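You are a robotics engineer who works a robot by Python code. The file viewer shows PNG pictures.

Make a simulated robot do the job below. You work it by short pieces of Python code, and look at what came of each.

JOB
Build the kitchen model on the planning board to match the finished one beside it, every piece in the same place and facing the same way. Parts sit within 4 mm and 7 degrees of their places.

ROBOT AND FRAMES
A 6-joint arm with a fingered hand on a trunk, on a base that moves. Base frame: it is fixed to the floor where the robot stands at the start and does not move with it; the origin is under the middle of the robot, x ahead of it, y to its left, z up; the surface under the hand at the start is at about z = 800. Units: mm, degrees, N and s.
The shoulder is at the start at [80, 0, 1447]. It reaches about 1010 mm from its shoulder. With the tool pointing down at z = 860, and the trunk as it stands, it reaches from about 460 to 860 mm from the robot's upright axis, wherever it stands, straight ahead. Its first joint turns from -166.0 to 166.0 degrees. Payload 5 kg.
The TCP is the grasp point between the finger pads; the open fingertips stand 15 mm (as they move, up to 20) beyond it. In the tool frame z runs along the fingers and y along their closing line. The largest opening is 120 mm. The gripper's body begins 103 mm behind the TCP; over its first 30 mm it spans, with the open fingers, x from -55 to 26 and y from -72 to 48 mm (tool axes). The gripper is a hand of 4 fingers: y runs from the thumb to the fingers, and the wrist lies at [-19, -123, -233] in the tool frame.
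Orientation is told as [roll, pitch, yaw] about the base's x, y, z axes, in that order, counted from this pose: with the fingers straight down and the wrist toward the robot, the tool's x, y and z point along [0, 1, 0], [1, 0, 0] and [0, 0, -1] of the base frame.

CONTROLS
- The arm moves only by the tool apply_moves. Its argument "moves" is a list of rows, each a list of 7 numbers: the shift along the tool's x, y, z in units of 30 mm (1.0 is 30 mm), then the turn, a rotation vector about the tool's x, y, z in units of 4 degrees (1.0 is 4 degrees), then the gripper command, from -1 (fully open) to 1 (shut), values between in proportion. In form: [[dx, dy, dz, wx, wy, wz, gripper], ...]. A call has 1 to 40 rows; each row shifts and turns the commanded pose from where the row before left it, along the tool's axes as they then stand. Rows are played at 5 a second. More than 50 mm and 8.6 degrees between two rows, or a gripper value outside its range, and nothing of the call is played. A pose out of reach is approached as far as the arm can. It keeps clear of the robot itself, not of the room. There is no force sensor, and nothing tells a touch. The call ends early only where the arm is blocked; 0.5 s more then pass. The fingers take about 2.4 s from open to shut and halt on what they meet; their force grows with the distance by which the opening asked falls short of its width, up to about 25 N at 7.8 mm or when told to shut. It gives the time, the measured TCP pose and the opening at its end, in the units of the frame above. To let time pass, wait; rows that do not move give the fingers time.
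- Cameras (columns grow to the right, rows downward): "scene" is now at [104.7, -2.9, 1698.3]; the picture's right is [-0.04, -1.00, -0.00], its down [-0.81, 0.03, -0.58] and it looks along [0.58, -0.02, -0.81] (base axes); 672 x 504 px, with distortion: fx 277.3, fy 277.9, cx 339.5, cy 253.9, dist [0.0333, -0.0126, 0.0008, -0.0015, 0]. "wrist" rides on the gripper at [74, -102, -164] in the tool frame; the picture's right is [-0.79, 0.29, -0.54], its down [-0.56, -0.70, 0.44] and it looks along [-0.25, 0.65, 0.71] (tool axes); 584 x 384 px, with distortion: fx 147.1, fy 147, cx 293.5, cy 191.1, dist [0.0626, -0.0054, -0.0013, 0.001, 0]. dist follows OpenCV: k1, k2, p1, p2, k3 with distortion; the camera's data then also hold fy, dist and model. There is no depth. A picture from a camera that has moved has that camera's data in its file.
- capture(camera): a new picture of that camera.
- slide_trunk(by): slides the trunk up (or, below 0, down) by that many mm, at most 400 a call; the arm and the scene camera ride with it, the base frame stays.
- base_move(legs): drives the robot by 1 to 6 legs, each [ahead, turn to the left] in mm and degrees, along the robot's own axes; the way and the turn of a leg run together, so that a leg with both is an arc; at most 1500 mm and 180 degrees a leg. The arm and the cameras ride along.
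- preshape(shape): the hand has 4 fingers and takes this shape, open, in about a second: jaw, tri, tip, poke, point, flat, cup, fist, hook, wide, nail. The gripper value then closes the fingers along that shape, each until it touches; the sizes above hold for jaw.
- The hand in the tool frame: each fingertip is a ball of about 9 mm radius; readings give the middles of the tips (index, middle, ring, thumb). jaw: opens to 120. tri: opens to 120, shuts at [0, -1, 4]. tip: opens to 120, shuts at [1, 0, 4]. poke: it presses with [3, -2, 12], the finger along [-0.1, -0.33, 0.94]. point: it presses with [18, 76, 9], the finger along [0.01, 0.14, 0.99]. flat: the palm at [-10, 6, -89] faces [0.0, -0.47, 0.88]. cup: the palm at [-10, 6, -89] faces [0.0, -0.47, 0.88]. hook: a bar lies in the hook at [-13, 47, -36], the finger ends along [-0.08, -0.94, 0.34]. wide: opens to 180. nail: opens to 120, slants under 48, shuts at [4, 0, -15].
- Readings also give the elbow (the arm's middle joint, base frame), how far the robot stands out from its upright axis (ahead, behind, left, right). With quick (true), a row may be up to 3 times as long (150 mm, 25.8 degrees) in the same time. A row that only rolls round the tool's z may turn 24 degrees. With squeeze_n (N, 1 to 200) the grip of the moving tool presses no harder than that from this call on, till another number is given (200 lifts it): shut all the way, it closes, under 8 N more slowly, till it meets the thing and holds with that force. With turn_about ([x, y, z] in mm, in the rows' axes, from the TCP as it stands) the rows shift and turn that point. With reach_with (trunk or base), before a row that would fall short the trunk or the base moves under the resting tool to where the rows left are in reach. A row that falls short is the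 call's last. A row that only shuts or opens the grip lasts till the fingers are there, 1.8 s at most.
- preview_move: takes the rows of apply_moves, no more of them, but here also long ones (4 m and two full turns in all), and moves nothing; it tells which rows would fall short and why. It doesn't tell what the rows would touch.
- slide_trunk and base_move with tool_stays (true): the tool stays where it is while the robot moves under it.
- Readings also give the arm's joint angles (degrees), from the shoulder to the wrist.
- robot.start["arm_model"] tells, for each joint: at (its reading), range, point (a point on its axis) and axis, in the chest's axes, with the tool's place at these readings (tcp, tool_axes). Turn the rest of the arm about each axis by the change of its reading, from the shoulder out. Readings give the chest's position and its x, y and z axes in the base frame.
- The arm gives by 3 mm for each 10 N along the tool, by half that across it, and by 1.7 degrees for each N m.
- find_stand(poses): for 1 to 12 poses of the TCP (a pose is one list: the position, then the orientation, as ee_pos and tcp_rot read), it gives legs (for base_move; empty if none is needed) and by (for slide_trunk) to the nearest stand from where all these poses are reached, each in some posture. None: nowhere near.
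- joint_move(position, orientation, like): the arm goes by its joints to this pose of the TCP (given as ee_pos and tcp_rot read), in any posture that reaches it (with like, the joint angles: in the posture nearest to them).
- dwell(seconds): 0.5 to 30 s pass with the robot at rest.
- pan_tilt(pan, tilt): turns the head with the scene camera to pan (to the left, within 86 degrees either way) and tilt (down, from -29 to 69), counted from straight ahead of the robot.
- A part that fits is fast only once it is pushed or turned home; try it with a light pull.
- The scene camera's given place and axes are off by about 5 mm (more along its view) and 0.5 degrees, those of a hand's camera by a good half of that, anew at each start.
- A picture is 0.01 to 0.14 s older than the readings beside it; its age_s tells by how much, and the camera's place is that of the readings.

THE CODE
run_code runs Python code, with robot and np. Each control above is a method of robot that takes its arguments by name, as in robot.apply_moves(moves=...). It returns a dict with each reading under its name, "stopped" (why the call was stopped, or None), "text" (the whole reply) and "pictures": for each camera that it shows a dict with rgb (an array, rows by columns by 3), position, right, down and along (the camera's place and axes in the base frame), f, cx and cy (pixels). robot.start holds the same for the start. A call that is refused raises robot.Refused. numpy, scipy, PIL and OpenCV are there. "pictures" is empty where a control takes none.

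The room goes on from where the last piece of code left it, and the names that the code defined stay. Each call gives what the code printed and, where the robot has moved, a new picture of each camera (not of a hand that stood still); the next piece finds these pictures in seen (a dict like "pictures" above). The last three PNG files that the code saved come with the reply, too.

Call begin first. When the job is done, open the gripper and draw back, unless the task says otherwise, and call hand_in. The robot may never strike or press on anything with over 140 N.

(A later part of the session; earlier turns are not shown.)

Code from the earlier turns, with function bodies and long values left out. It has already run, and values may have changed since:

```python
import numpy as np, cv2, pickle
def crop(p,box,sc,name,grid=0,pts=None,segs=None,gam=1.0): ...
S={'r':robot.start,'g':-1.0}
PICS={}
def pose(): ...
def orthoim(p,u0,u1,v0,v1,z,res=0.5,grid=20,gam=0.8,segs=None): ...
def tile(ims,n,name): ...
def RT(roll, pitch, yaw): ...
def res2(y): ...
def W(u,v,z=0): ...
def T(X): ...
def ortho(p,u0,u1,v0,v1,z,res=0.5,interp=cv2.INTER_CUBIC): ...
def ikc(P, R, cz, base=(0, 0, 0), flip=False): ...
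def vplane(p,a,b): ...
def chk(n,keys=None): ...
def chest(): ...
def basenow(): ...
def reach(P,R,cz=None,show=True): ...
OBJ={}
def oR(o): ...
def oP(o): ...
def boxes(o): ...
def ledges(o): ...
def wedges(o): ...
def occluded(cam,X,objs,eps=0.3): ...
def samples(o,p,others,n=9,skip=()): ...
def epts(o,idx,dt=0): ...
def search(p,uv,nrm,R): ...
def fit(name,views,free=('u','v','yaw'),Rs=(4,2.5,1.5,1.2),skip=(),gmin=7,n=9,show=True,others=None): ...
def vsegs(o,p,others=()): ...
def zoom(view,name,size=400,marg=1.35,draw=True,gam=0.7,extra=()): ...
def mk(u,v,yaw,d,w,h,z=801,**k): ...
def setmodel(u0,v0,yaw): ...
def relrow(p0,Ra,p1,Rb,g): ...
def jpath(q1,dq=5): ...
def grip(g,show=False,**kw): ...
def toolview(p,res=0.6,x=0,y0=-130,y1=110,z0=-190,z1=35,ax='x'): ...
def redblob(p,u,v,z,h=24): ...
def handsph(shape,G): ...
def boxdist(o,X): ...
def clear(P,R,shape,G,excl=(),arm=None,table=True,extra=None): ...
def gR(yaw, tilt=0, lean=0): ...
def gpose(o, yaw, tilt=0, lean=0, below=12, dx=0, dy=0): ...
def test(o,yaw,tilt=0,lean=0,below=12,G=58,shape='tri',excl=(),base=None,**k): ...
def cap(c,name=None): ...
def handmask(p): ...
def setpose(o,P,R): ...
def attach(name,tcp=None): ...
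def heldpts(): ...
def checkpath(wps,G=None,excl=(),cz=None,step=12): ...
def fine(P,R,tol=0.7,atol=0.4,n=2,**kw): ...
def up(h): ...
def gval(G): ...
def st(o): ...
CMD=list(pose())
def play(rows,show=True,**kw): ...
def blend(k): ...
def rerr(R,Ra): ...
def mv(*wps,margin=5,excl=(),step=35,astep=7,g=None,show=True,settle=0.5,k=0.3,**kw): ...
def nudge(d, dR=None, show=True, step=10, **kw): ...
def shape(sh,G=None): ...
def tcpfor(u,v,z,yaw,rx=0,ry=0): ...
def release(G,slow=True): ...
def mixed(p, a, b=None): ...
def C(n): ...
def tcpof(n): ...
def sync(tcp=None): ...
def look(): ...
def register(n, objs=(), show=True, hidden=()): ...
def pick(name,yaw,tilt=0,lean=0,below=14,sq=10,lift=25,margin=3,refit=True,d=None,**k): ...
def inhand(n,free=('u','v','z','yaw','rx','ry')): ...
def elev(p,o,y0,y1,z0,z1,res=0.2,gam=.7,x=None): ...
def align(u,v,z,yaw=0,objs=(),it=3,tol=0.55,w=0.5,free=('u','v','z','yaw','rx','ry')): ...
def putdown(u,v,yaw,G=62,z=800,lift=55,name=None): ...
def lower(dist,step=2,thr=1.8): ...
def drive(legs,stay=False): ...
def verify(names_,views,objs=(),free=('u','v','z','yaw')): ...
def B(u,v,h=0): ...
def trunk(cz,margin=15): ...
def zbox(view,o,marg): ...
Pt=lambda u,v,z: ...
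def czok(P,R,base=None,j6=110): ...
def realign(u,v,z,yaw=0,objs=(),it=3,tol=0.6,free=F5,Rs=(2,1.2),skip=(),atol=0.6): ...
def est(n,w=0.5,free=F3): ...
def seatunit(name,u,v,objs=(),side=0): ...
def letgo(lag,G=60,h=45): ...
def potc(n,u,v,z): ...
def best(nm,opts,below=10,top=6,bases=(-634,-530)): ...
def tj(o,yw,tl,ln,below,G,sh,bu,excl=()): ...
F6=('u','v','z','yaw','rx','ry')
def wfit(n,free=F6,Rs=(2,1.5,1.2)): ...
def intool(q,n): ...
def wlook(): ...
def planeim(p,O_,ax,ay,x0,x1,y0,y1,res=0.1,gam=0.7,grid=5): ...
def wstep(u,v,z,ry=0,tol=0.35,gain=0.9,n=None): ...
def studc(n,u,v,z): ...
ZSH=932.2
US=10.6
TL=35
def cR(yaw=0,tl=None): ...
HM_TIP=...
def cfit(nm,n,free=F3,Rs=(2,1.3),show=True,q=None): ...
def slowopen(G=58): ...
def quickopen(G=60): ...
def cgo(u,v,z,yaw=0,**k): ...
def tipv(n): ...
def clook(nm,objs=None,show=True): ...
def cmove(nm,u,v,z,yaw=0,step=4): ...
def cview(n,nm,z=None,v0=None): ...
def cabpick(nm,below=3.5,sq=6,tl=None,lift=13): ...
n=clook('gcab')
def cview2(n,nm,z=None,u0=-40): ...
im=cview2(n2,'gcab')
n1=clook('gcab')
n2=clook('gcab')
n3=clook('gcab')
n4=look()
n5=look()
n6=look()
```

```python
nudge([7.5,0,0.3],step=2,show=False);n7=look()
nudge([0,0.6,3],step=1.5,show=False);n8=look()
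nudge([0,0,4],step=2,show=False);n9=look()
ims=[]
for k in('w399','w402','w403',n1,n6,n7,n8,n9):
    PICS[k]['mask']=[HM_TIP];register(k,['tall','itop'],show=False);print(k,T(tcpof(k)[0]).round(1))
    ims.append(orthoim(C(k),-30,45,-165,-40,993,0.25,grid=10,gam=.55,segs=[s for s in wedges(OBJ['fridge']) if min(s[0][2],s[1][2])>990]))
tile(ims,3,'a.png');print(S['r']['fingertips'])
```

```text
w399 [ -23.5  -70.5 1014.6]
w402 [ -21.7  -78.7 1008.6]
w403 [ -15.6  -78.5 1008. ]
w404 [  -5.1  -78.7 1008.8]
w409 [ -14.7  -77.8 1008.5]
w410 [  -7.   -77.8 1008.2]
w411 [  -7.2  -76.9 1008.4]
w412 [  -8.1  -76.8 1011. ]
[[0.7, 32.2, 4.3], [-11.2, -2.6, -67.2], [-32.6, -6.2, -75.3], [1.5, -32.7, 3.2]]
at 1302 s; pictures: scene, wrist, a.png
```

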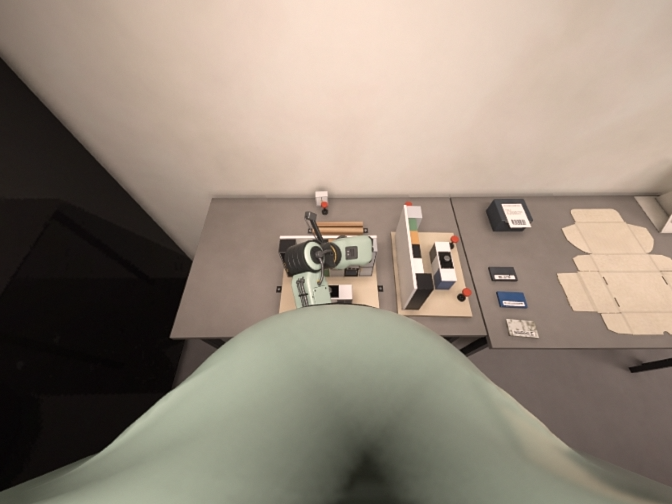

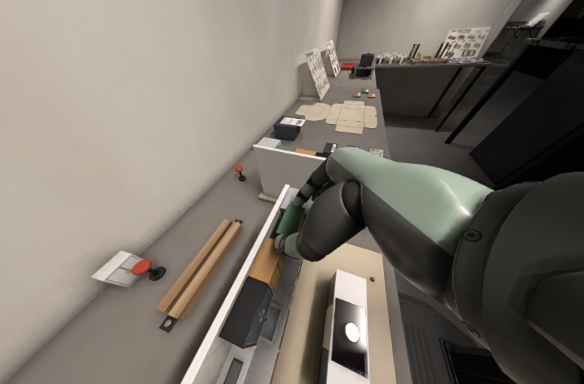

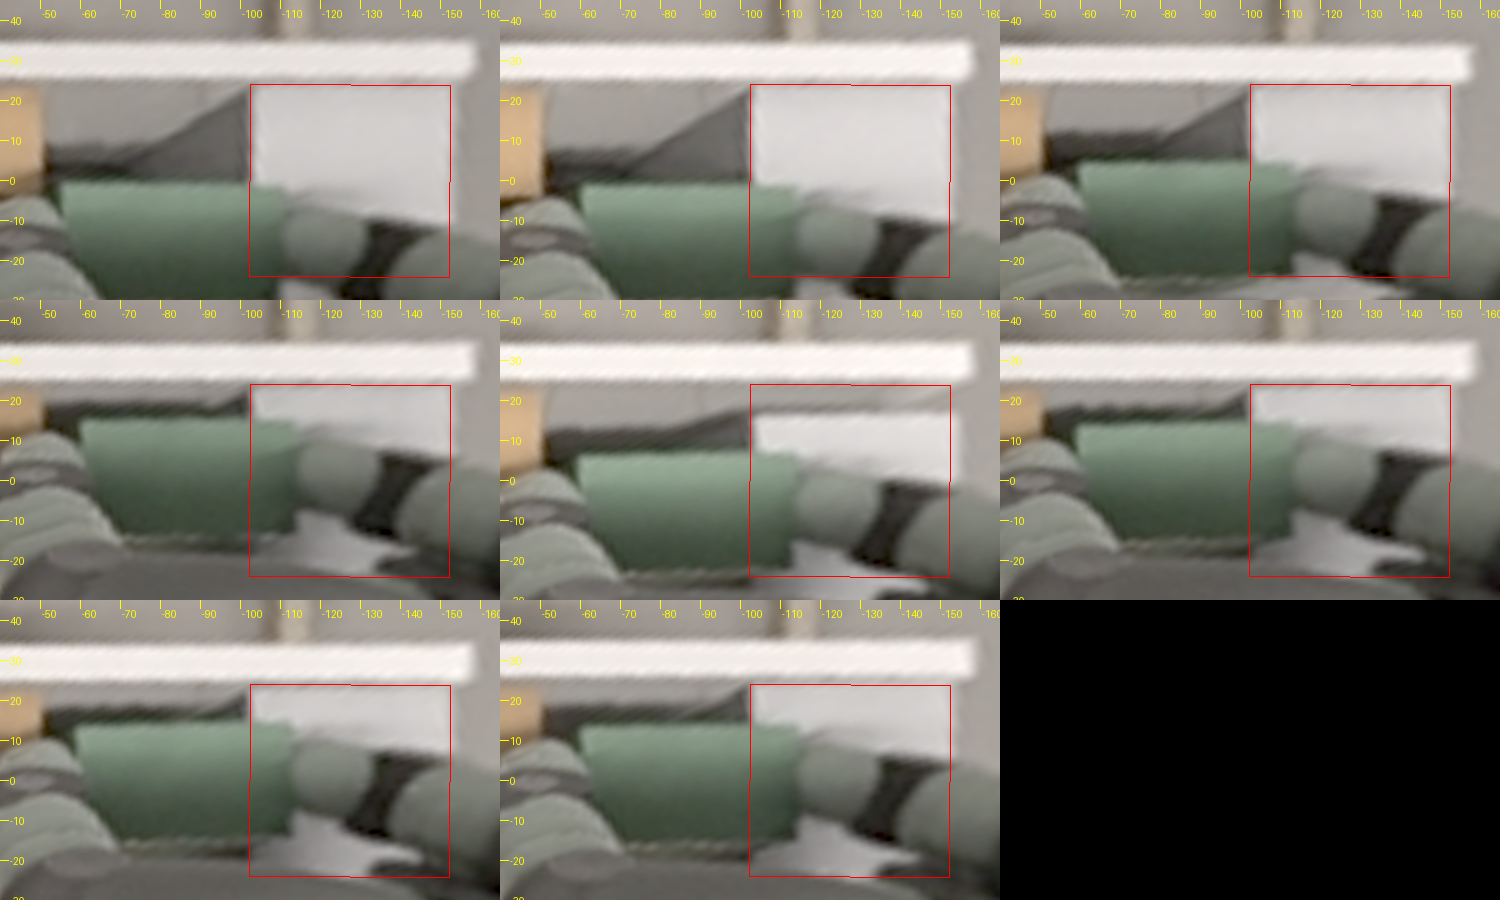

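```python
n=clook('gcab',['tall','itop','wall','dcab']);o=OBJ['gcab']
nudge([6,-76.8-o['v'],0],step=2,show=False);n1=clook('gcab',['tall','itop'])
nudge([9.0-o['u'],float(np.clip(-76.8-o['v'],-.6,.6)),0],step=2,show=False);n2=clook('gcab',['tall','itop'])
print(T(tcpof(n2)[0]),T(pose()[0]),T(CMD[0]))
tile([orthoim(C(k),-20,45,-165,-30,993,0.14,grid=10,gam=.55,segs=[s for s in wedges(OBJ['fridge']) if min(s[0][2],s[1][2])>990]) for k in(n1,n2)]+[cview2(n2,'gcab',u0=-20)],1,'a.png')
```

```text
w413 model {'u': -5.0, 'v': -75.6, 'z': 952.5, 'yaw': 0.5, 'rx': -0.2, 'ry': -0.3} fit [-4.8, -76.8, 0.8] tips [  -5.1  -76.4 1008.4]
w414 model {'u': 1.5, 'v': -77.5, 'z': 951.8, 'yaw': 0.4, 'rx': -0.1, 'ry': -0.3} fit [1.4, -78.1, 0.8] tips [   1.1  -77.4 1007.3]
w415 model {'u': 8.5, 'v': -76.0, 'z': 952.8, 'yaw': 0.4, 'rx': -0.1, 'ry': -0.3} fit [9.8, -76.2, -2.7] tips [   8.   -75.9 1008.3]
[   5.39842328  -76.82513536 1011.14491931] [   5.66013323  -78.52695384 1010.9       ] [   5.34734208  -79.81460702 1010.0055008 ]
at 1305 s; pictures: scene, wrist, a.png
```

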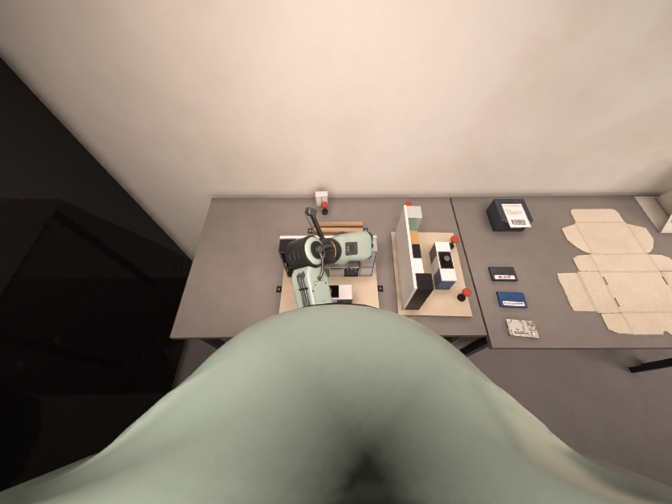

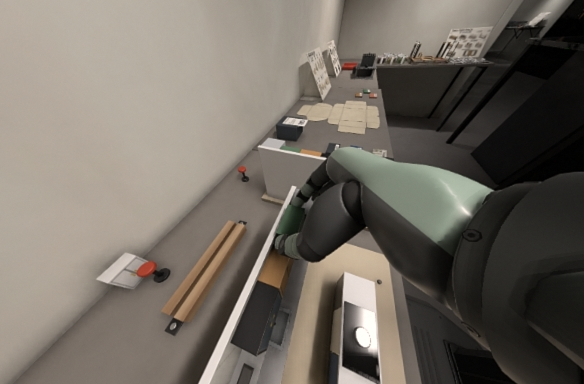

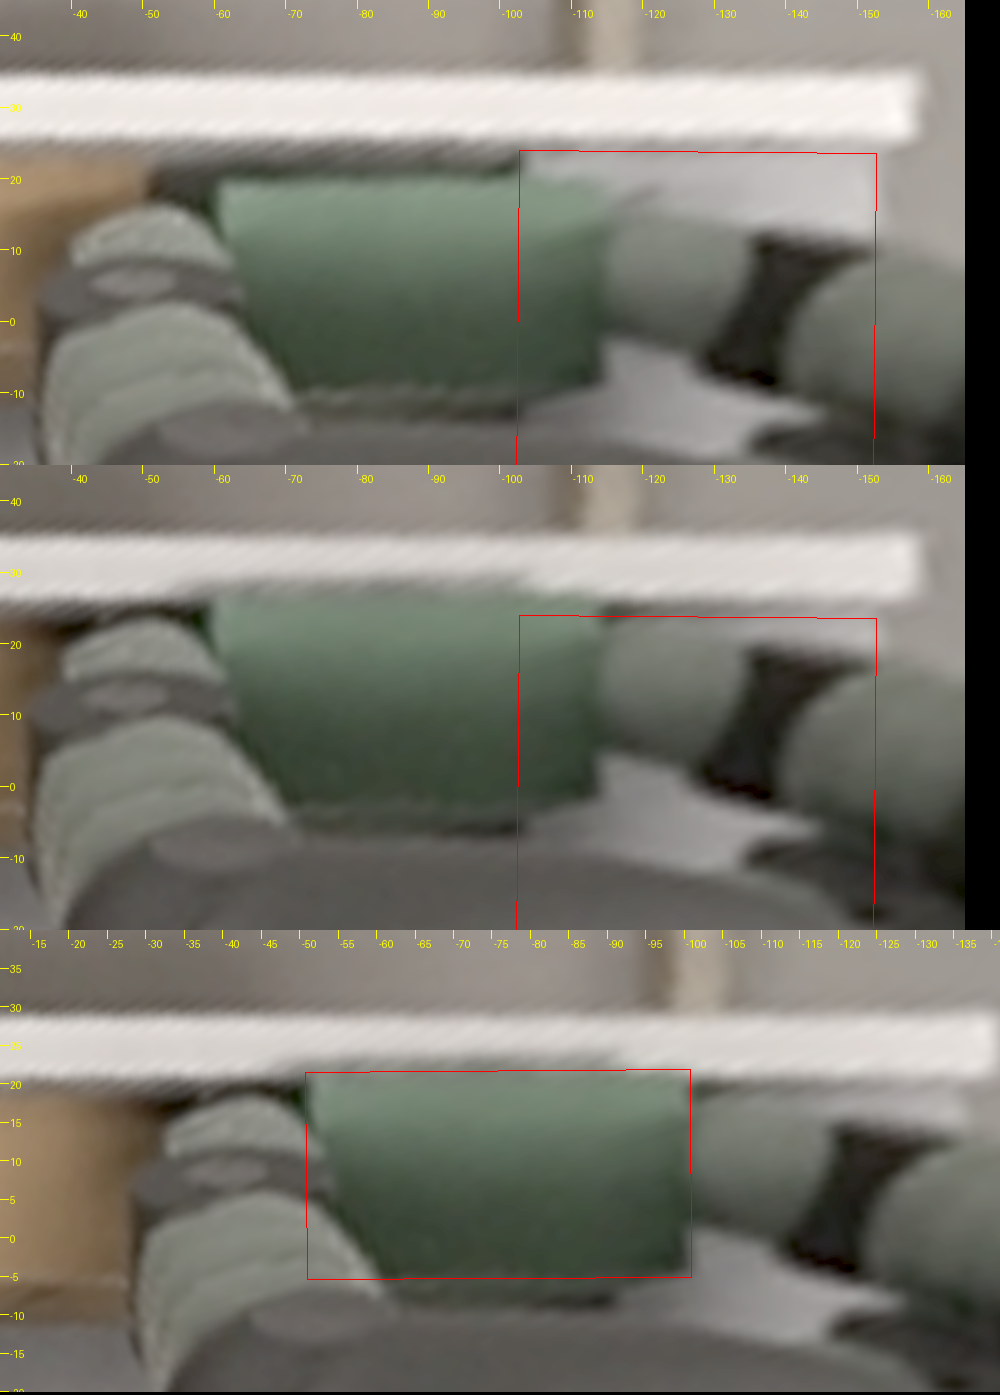

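```python
nudge([2.6,-0.4,0],step=1.5,show=False);nudge([0,0,-1.0],show=False);n1=clook('gcab',['tall','itop'])
im=cview2(n1,'gcab',u0=-20);print(T(tcpof(n1)[0]))
o=OBJ['gcab']
if 9.9<o['u']<12.3 and abs(o['v']+76.8)<1.1:
    quickopen(58)
    OBJ['gcab'].update(u=US,v=-76.8,z=ZSH,yaw=0,rx=0,ry=0)
    n3=look();PICS[n3]['mask']=[HM_TIP];register(n3,['tall','itop'],show=False)
    tile([im,cview2(n3,'gcab',u0=-20)],1,'a.png')
else: print('not released');im.save('a.png')
```

```text
w416 model {'u': 11.2, 'v': -76.8, 'z': 952.2, 'yaw': 0.4, 'rx': -0.1, 'ry': -0.2} fit [12.2, -76.9, -2.7] tips [  10.8  -76.6 1007.7]
[   8.13560171  -77.54648697 1010.54603507]
at 1310 s; pictures: scene, wrist, a.png
```

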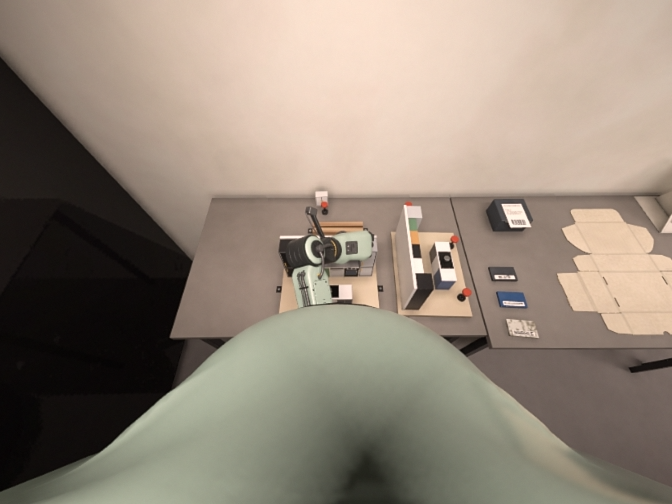

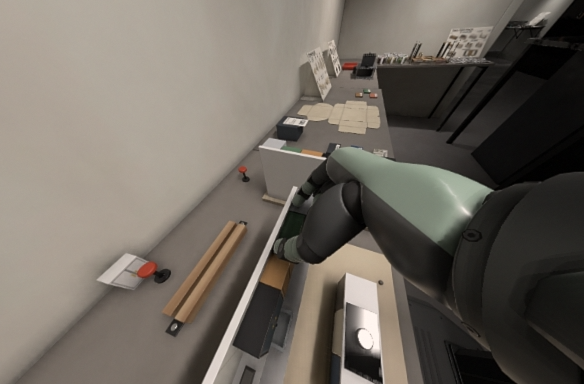

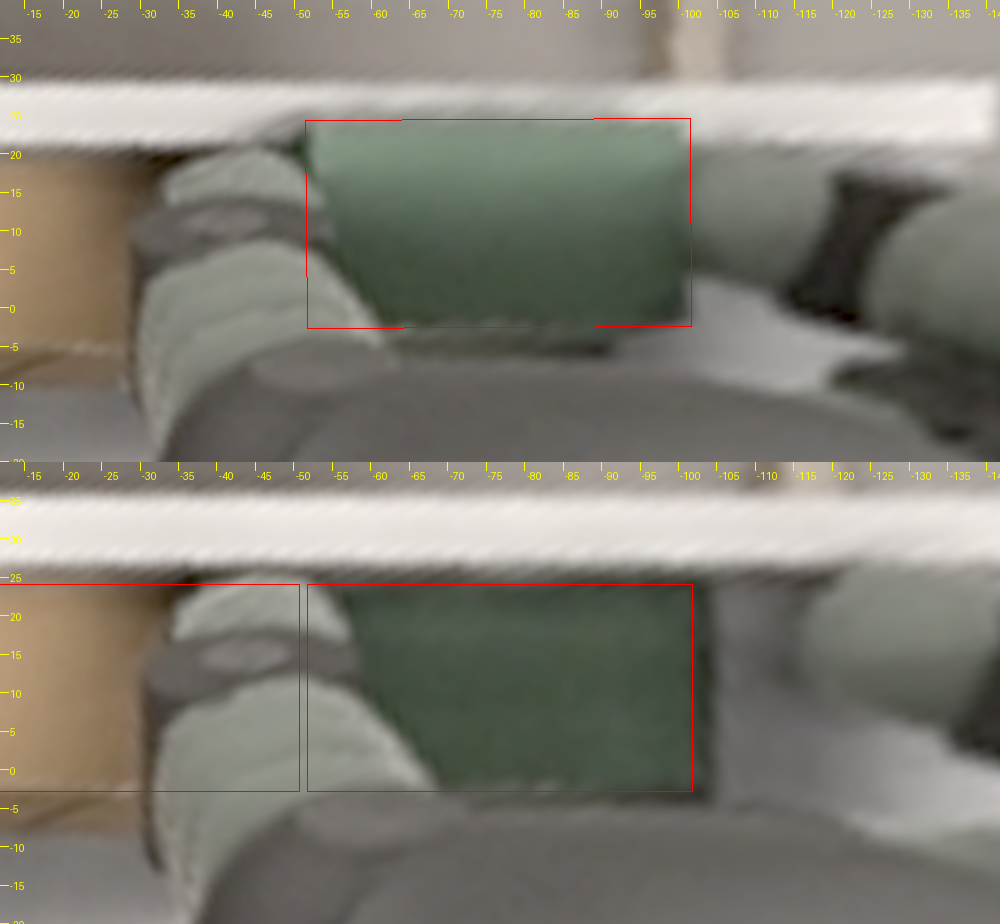

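```python
nudge([-1,0,25],step=8,show=False)
trunk(1540)
mv((W(0,-90,1055),cR(45,20)),(W(-25,-140,1040),RT(0,0,0)),step=30);n2=look()
mv(W(-70,-110,1030));n3=look()
for k in(n2,n3): register(k,['tall','itop'])
for k in('dcab','ocab','gcab'):
    q=dict(OBJ[k]);fit(q,[n2,n3],('u','v','z','yaw'),Rs=(2,1.2),n=17,others=[b for kk,b in OBJ.items() if kk!=k])
q=dict(OBJ['wall']);fit(q,[n2,n3],F6,Rs=(2,1.2),n=17,others=[b for kk,b in OBJ.items() if kk!='wall'])
tile([zoom(k,'ocab',700,gam=.6,marg=3.2,extra=('dcab','gcab','fridge') if d else (),draw=d) for k in(n2,n3) for d in(True,False)],2,'a.png')
```

```text
at [ -25.6 -139.1 1039. ] err [-0.6  0.9 -1. ] [-0.  -0.3 -0.1] gap 57.3 clr [(27.6, 'wall'), (31.5, 'fridge')] j6 86
at [ -70.7 -109.5 1029.5] err [-0.7  0.5 -0.5] [ 0.3 -0.  -0.1] gap 57.3 clr [(23.4, 'fridge'), (30.9, 'wall')] j6 85
reg w418 ['s1'] 76 [ 0.4 -1.5  2.4] [-0.1   0.01 -0.04]
reg w419 ['s0', 's1'] 76 [ 0.2 -0.3  2.1] [-0.01  0.06  0.07]
 {'u': 11.3, 'v': 25.2, 'z': 930.2, 'yaw': 0.6} n 174 views 2 med 0.15
 {'u': 10.0, 'v': -25.5, 'z': 932.7, 'yaw': 0.6} n 174 views 2 med 0.06
 {'u': 8.8, 'v': -75.6, 'z': 934.3, 'yaw': 1.6} n 171 views 2 med 0.08
 {'u': 28.1, 'v': -1.6, 'z': 806.5, 'yaw': -0.7, 'rx': -0.9, 'ry': -0.2} n 156 views 2 med 0.07
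at 1319 s; pictures: scene, wrist, a.png
```

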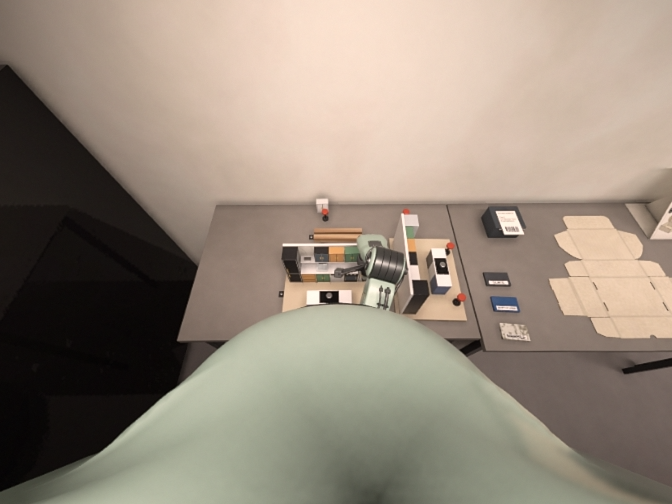

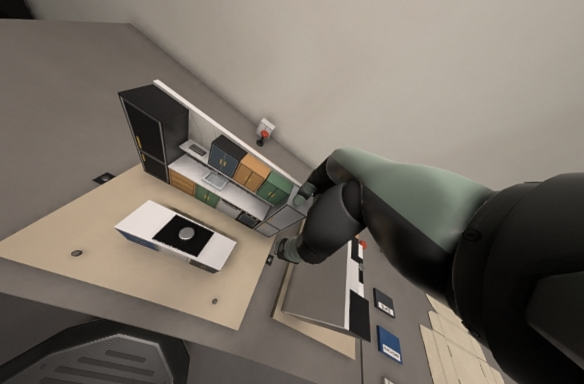

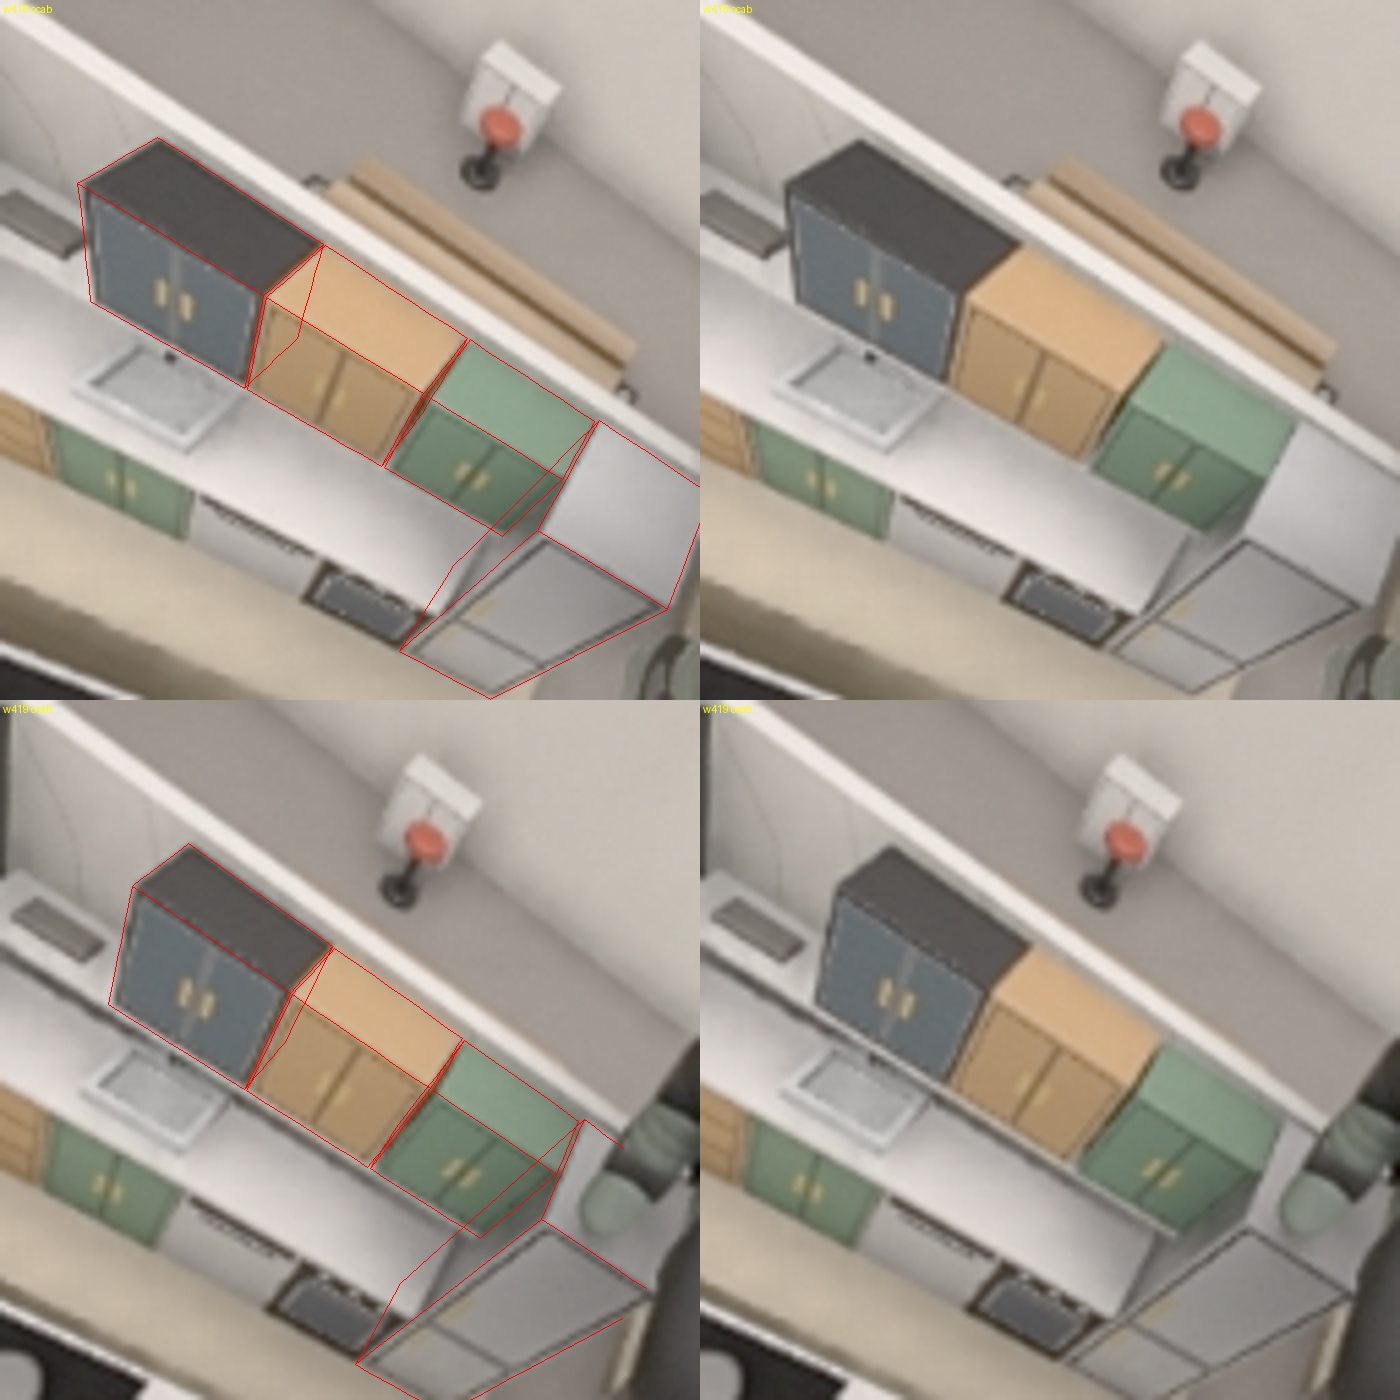

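```python
grip(gval(61))
mv((W(-10,-40,1085),RT(0,0,0)))
drive([[90,0]])
test('wcab',-90,35,0,below=3.5,G=61,shape='tip')
P,R=gpose(OBJ['wcab'],-90,TL,0,3.5)
mv((W(200,30,1060),cR(40,25)),(P+up(130)+W(-20,0,0)-W(0,0,0),R),step=30)
n0=look();PICS[n0]['mask']=[HM_TIP]
mv((P+up(80)+W(-8,0,0)-W(0,0,0),R),step=25)
trunk(1455)
n1=look();OBJ['wcab'].update(cfit('wcab',n1,Rs=(3,2,1.3)))
P,R=gpose(OBJ['wcab'],-90,TL,0,3.5)
mv((P+up(35),R),step=20)
n2=look();OBJ['wcab'].update(cfit('wcab',n2,Rs=(3,2,1.3)))
tile([zoom(k,'wcab',500,gam=.7,marg=2,extra=('st1',)) for k in(n0,n1,n2)],3,'a.png');print(S['r']['joint angles'])
```

```text
at [  -8.7  -39.3 1085.5] err [1.3 0.7 0.5] [ 0.4 -0.1 -0.1] gap 60.6 clr [(28.8, 'fridge'), (36.3, 'gcab')] j6 92
base [-477.  -33. 1537.] -0.1 None tcp [  80.  -39. 1086.]
wcab (-90, 35, 0) tip clear [(10.3, 'st1'), (16.8, 'room'), (44.9, 'table')] cz (1450, 1450)
at [314.6  36.4 988.3] err [ 0.6 -0.8 -0.4] [-0.1 -0.2  0.4] gap 60.6 clr [(36.8, 'room'), (72.0, 'wall')] j6 90
at [326.4  36.9 938.7] err [ 0.4 -0.4  0. ] [ 0.1 -0.2 -0.2] gap 60.6 clr [(24.8, 'room'), (68.0, 'wcab')] j6 71
w421 wcab {'u': 336.8, 'v': 35.8, 'z': 800, 'yaw': 2.2, 'rx': 0, 'ry': 0}
at [334.7  35.4 893.4] err [ 0.4 -0.3 -0.3] [-0.   0.3  0.2] gap 60.6 clr [(16.5, 'room'), (24.9, 'wcab')] j6 74
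w422 wcab {'u': 337.3, 'v': 35.6, 'z': 800, 'yaw': 2.6, 'rx': 0, 'ry': 0}
[-17.9, 37.1, 0.0, 45.5, -48.7, -68.8, 130.2]
at 1334 s; pictures: scene, wrist, a.png
```

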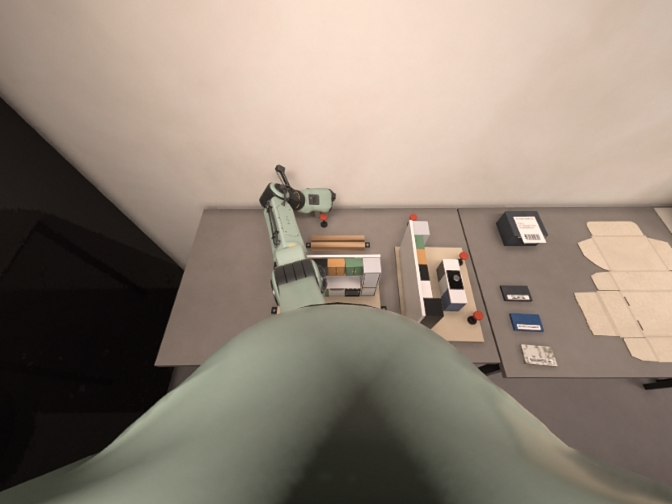

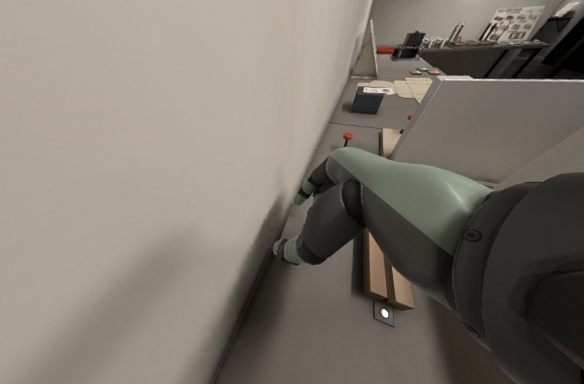

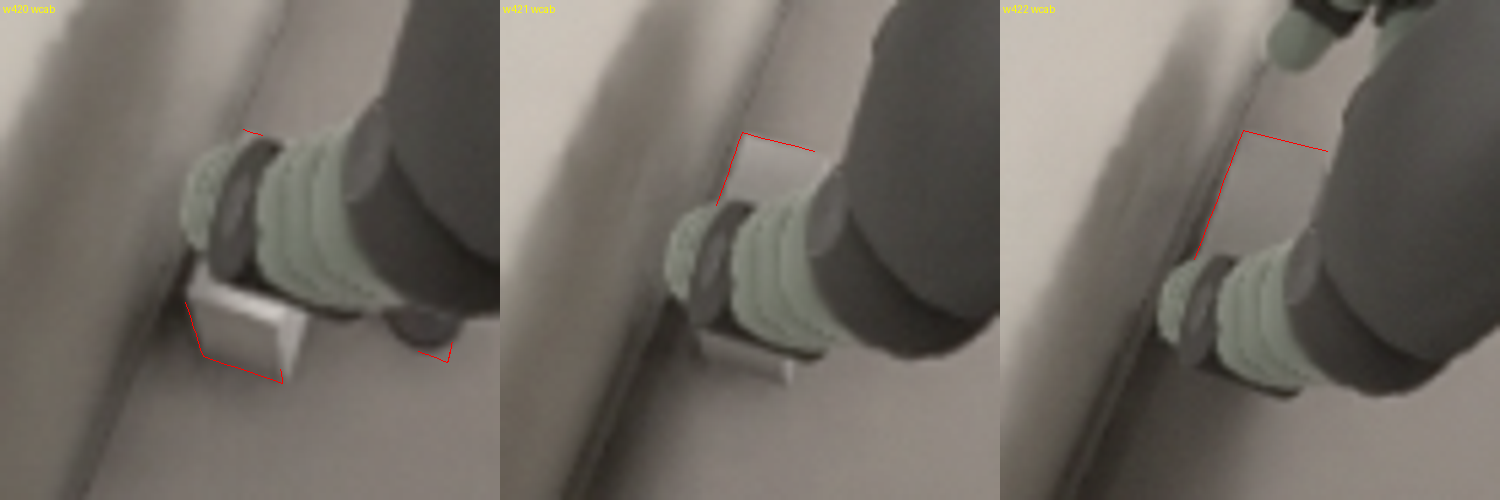

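```python
OBJ['wcab'].update(u=337.0,v=36.0,yaw=2.3)
na,nb=cabpick('wcab',below=3.0,sq=5,lift=25)
q=cfit('wcab',nb);print(st('wcab'),tipv(nb),S['r']['fingertips'])
tile([crop(PICS[k],(265,190,325,270),8,None,gam=.8) for k in(na,nb,'w398')],3,'b.png')
```

```text
corr [ 0.6 -1.3  0.4] [-0.  -0.3 -1.2]
gap 44.8 tips in cabinet [array([  0.1, -30.6,  54.2]), array([-0.9, 33.7, 55.8])]
w425 wcab {'u': 338.1, 'v': 34.7, 'z': 825.0, 'yaw': 1.8, 'rx': 0.0, 'ry': -0.1}
{'u': 338.3, 'v': 34.3, 'z': 825.0, 'yaw': 1.4, 'rx': 0.0, 'ry': -0.1} [337.8  35.3 880. ] [[-0.4, 30.3, 5.1], [-11.1, -3.9, -67.5], [-33.2, -6.4, -75.9], [-0.3, -34.0, 3.2]]
at 1341 s; pictures: scene, wrist, b.png
```

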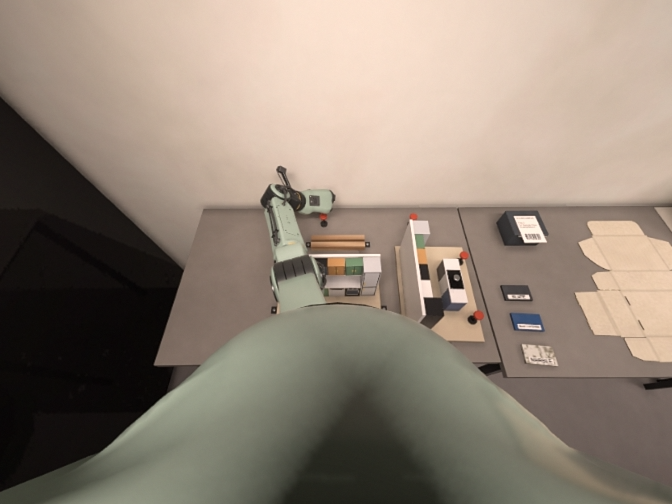

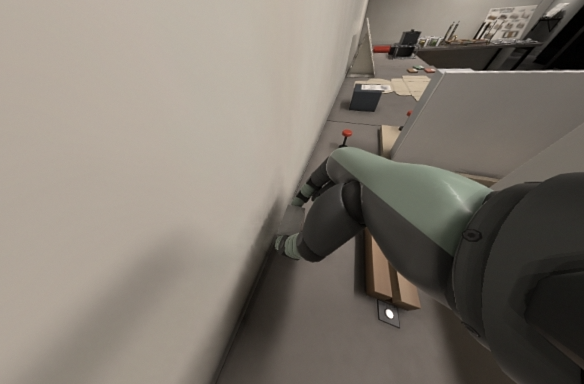

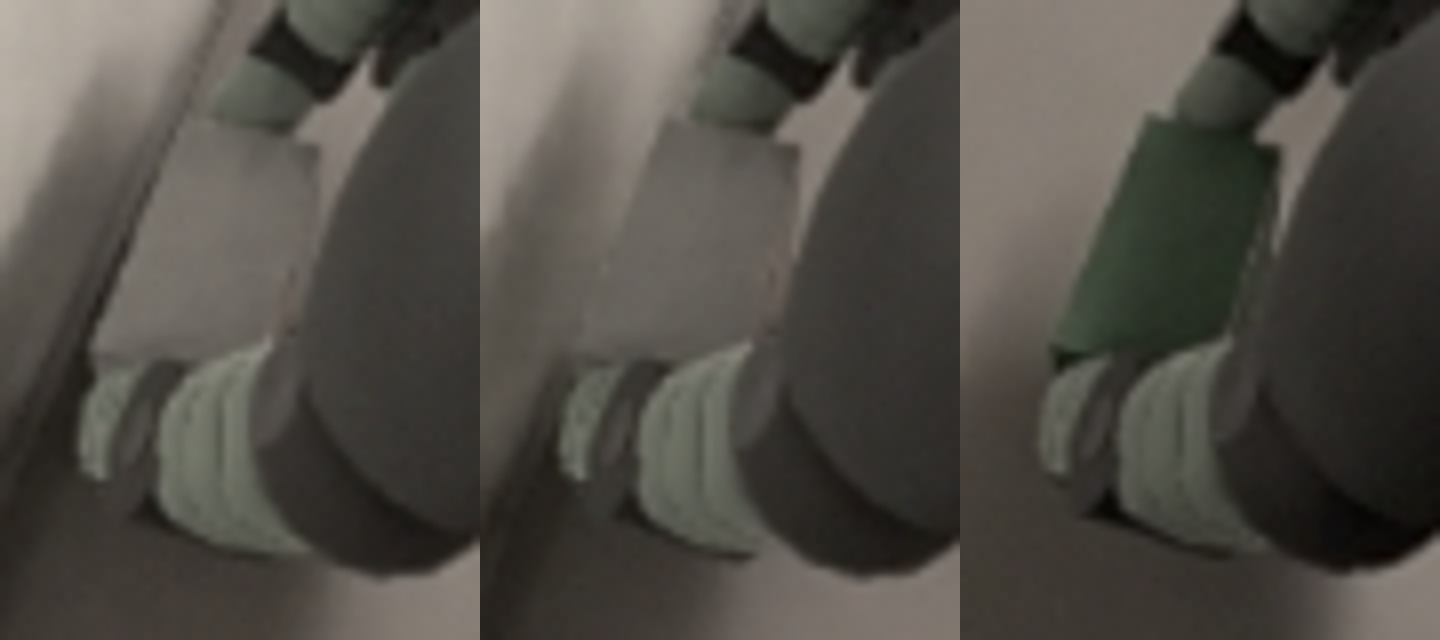

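```python
sync(tcpof(nb));OBJ['wcab'].update(v=float(tipv(nb)[1])-0.5);attach('wcab',tcpof(nb))
mv(tcpfor(333,35,875,2),tcpfor(290,45,930,10),step=20,astep=5)
trunk(1550)
mv(tcpfor(200,65,1022,10),tcpfor(60,70,1022,5),step=24,astep=4)
drive([[-80,0]])
mv(tcpfor(-21,71,1018,0),step=20,astep=4)
mv(tcpfor(-21,71,1000,0),step=15,astep=4)
trunk(1530)
mv(tcpfor(-21,71,958,0),step=10,margin=2)
REG3=['wall','tall','fridge','itop','dcab']
n=clook('wcab',REG3)
print(S['r']['fingertips'],S['r']['joint angles'],T(tcpof(n)[0]))
tile([cview2(n,'wcab'),cview2(n,'wcab',992)],1,'a.png')
```

```text
at [287.   44.6 988.7] err [-0.6  0.8  0.1] [0.1 0.2 0.1] gap 44.7 clr [(13.5, 'room'), (21.7, 'st1')] j6 82
at [  56.3   67.5 1082.8] err [-1.3 -1.4  2.2] [ 0.1 -0.1 -0.2] gap 44.5 clr [(26.9, 'wall'), (36.9, 'tall')] j6 103
base [-559.  -33. 1548.] -0.1 None tcp [ -24.   68. 1081.]
at [ -20.7   69.4 1076. ] err [ 2.8 -0.8 -0.6] [ 0.  -0.  -0.1] gap 44.5 clr [(25.7, 'tall'), (27.7, 'dcab')] j6 106
at [ -22.7   70.6 1058.5] err [ 0.8  0.4 -0.1] [ 0.  -0.  -0.1] gap 43.3 clr [(9.6, 'tall'), (10.4, 'dcab')] j6 104
at [ -22.8   71.9 1015.6] err [ 0.7  1.8 -1. ] [ 0.  -0.  -0.1] gap 43.3 clr [(3.8, 'dcab'), (6.8, 'tall')] j6 104
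w426 model {'u': -21.3, 'v': 73.8, 'z': 957.1, 'yaw': -0.1, 'rx': 0.1, 'ry': 0.0} fit [-20.4, 72.3, -0.3] tips [ -21.5   75.2 1012. ]
[[-0.4, 29.9, 5.0], [-10.4, -3.1, -66.7], [-33.9, -6.0, -75.6], [-0.1, -35.5, 3.7]] [-36.7, 1.2, 0.0, 107.5, -50.3, -101.8, 124.4] [ -23.80912857   72.84110317 1015.68789652]
at 1358 s; pictures: scene, wrist, a.png
```

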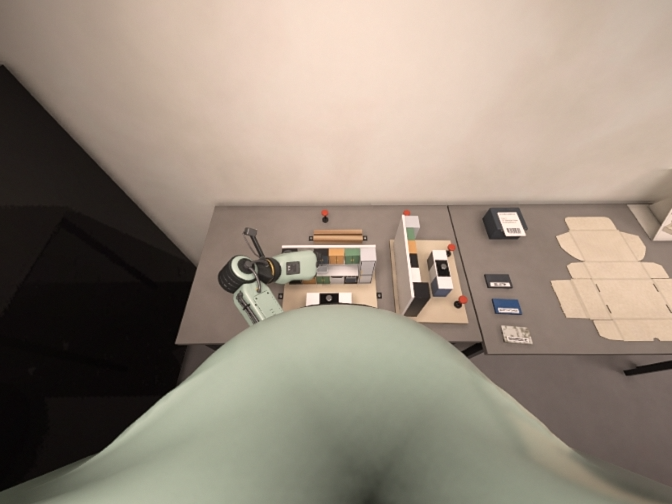

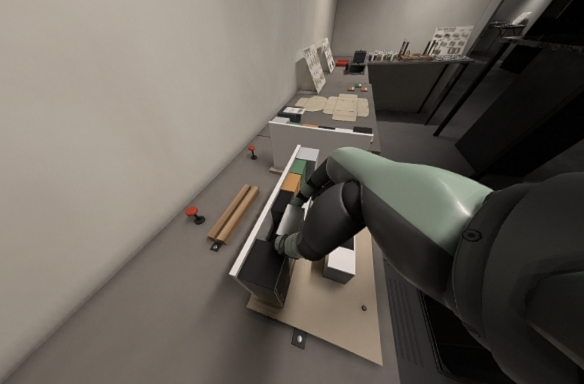

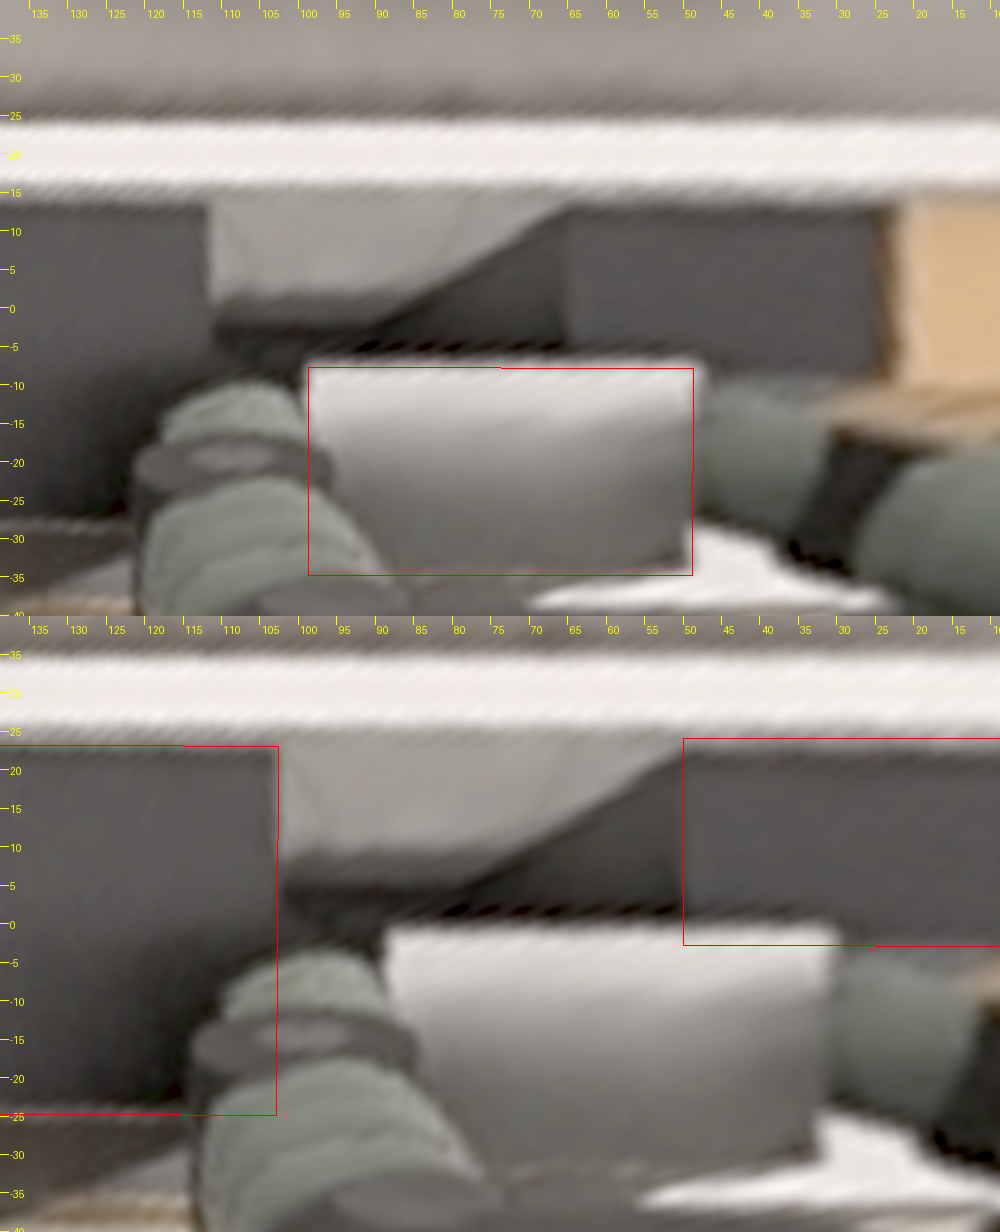

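```python
OBJ['wcab'].update(u=-21.1,v=73.7);attach('wcab',tcpof(n));o=OBJ['wcab']
RG_=['itop','fridge','gcab','ocab','wall']
cmove('wcab',-19,76.4,954);n1=clook('wcab',REG3)
if abs(o['v']-76.5)>0.5: nudge([0,76.5-o['v'],0],show=False);n1=clook('wcab',REG3)
nudge([7,0,0],step=2,show=False);n2=clook('wcab',REG3)
nudge([9,float(np.clip(76.5-o['v'],-.5,.5)),0],step=2,show=False);n3=clook('wcab',REG3)
print(T(tcpof(n3)[0]),T(pose()[0])-T(CMD[0]))
tile([cview2(k,'wcab',992,u0=-30) for k in(n2,n3)],1,'a.png')
tile([crop(PICS[k],(235,170,330,320),5,None,gam=.6) for k in(n1,n2,n3)],3,'b.png')
```

```text
w427 model {'u': -20.5, 'v': 75.5, 'z': 953.9, 'yaw': -0.1, 'rx': 0.1, 'ry': -0.1} fit [-19.8, 75.8, -0.4] tips [ -21.    77.  1008.8]
w428 model {'u': -20.1, 'v': 76.5, 'z': 954.7, 'yaw': -0.1, 'rx': 0.1, 'ry': -0.0} fit [-19.6, 76.6, 0.1] tips [ -20.5   77.3 1009.3]
w429 model {'u': -13.4, 'v': 76.7, 'z': 954.0, 'yaw': -0.1, 'rx': 0.2, 'ry': 0.0} fit [-12.9, 76.3, 0.2] tips [ -13.7   77.5 1008.6]
w430 model {'u': -3.6, 'v': 76.9, 'z': 953.8, 'yaw': -0.2, 'rx': 0.1, 'ry': 0.0} fit [-3.3, 76.9, 0.3] tips [  -3.9   77.8 1008.4]
[  -6.22656062   76.05366908 1012.42758894] [-0.45336834  0.60845027 -1.2564638 ]
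at 1364 s; pictures: scene, wrist, a.png, b.png
```

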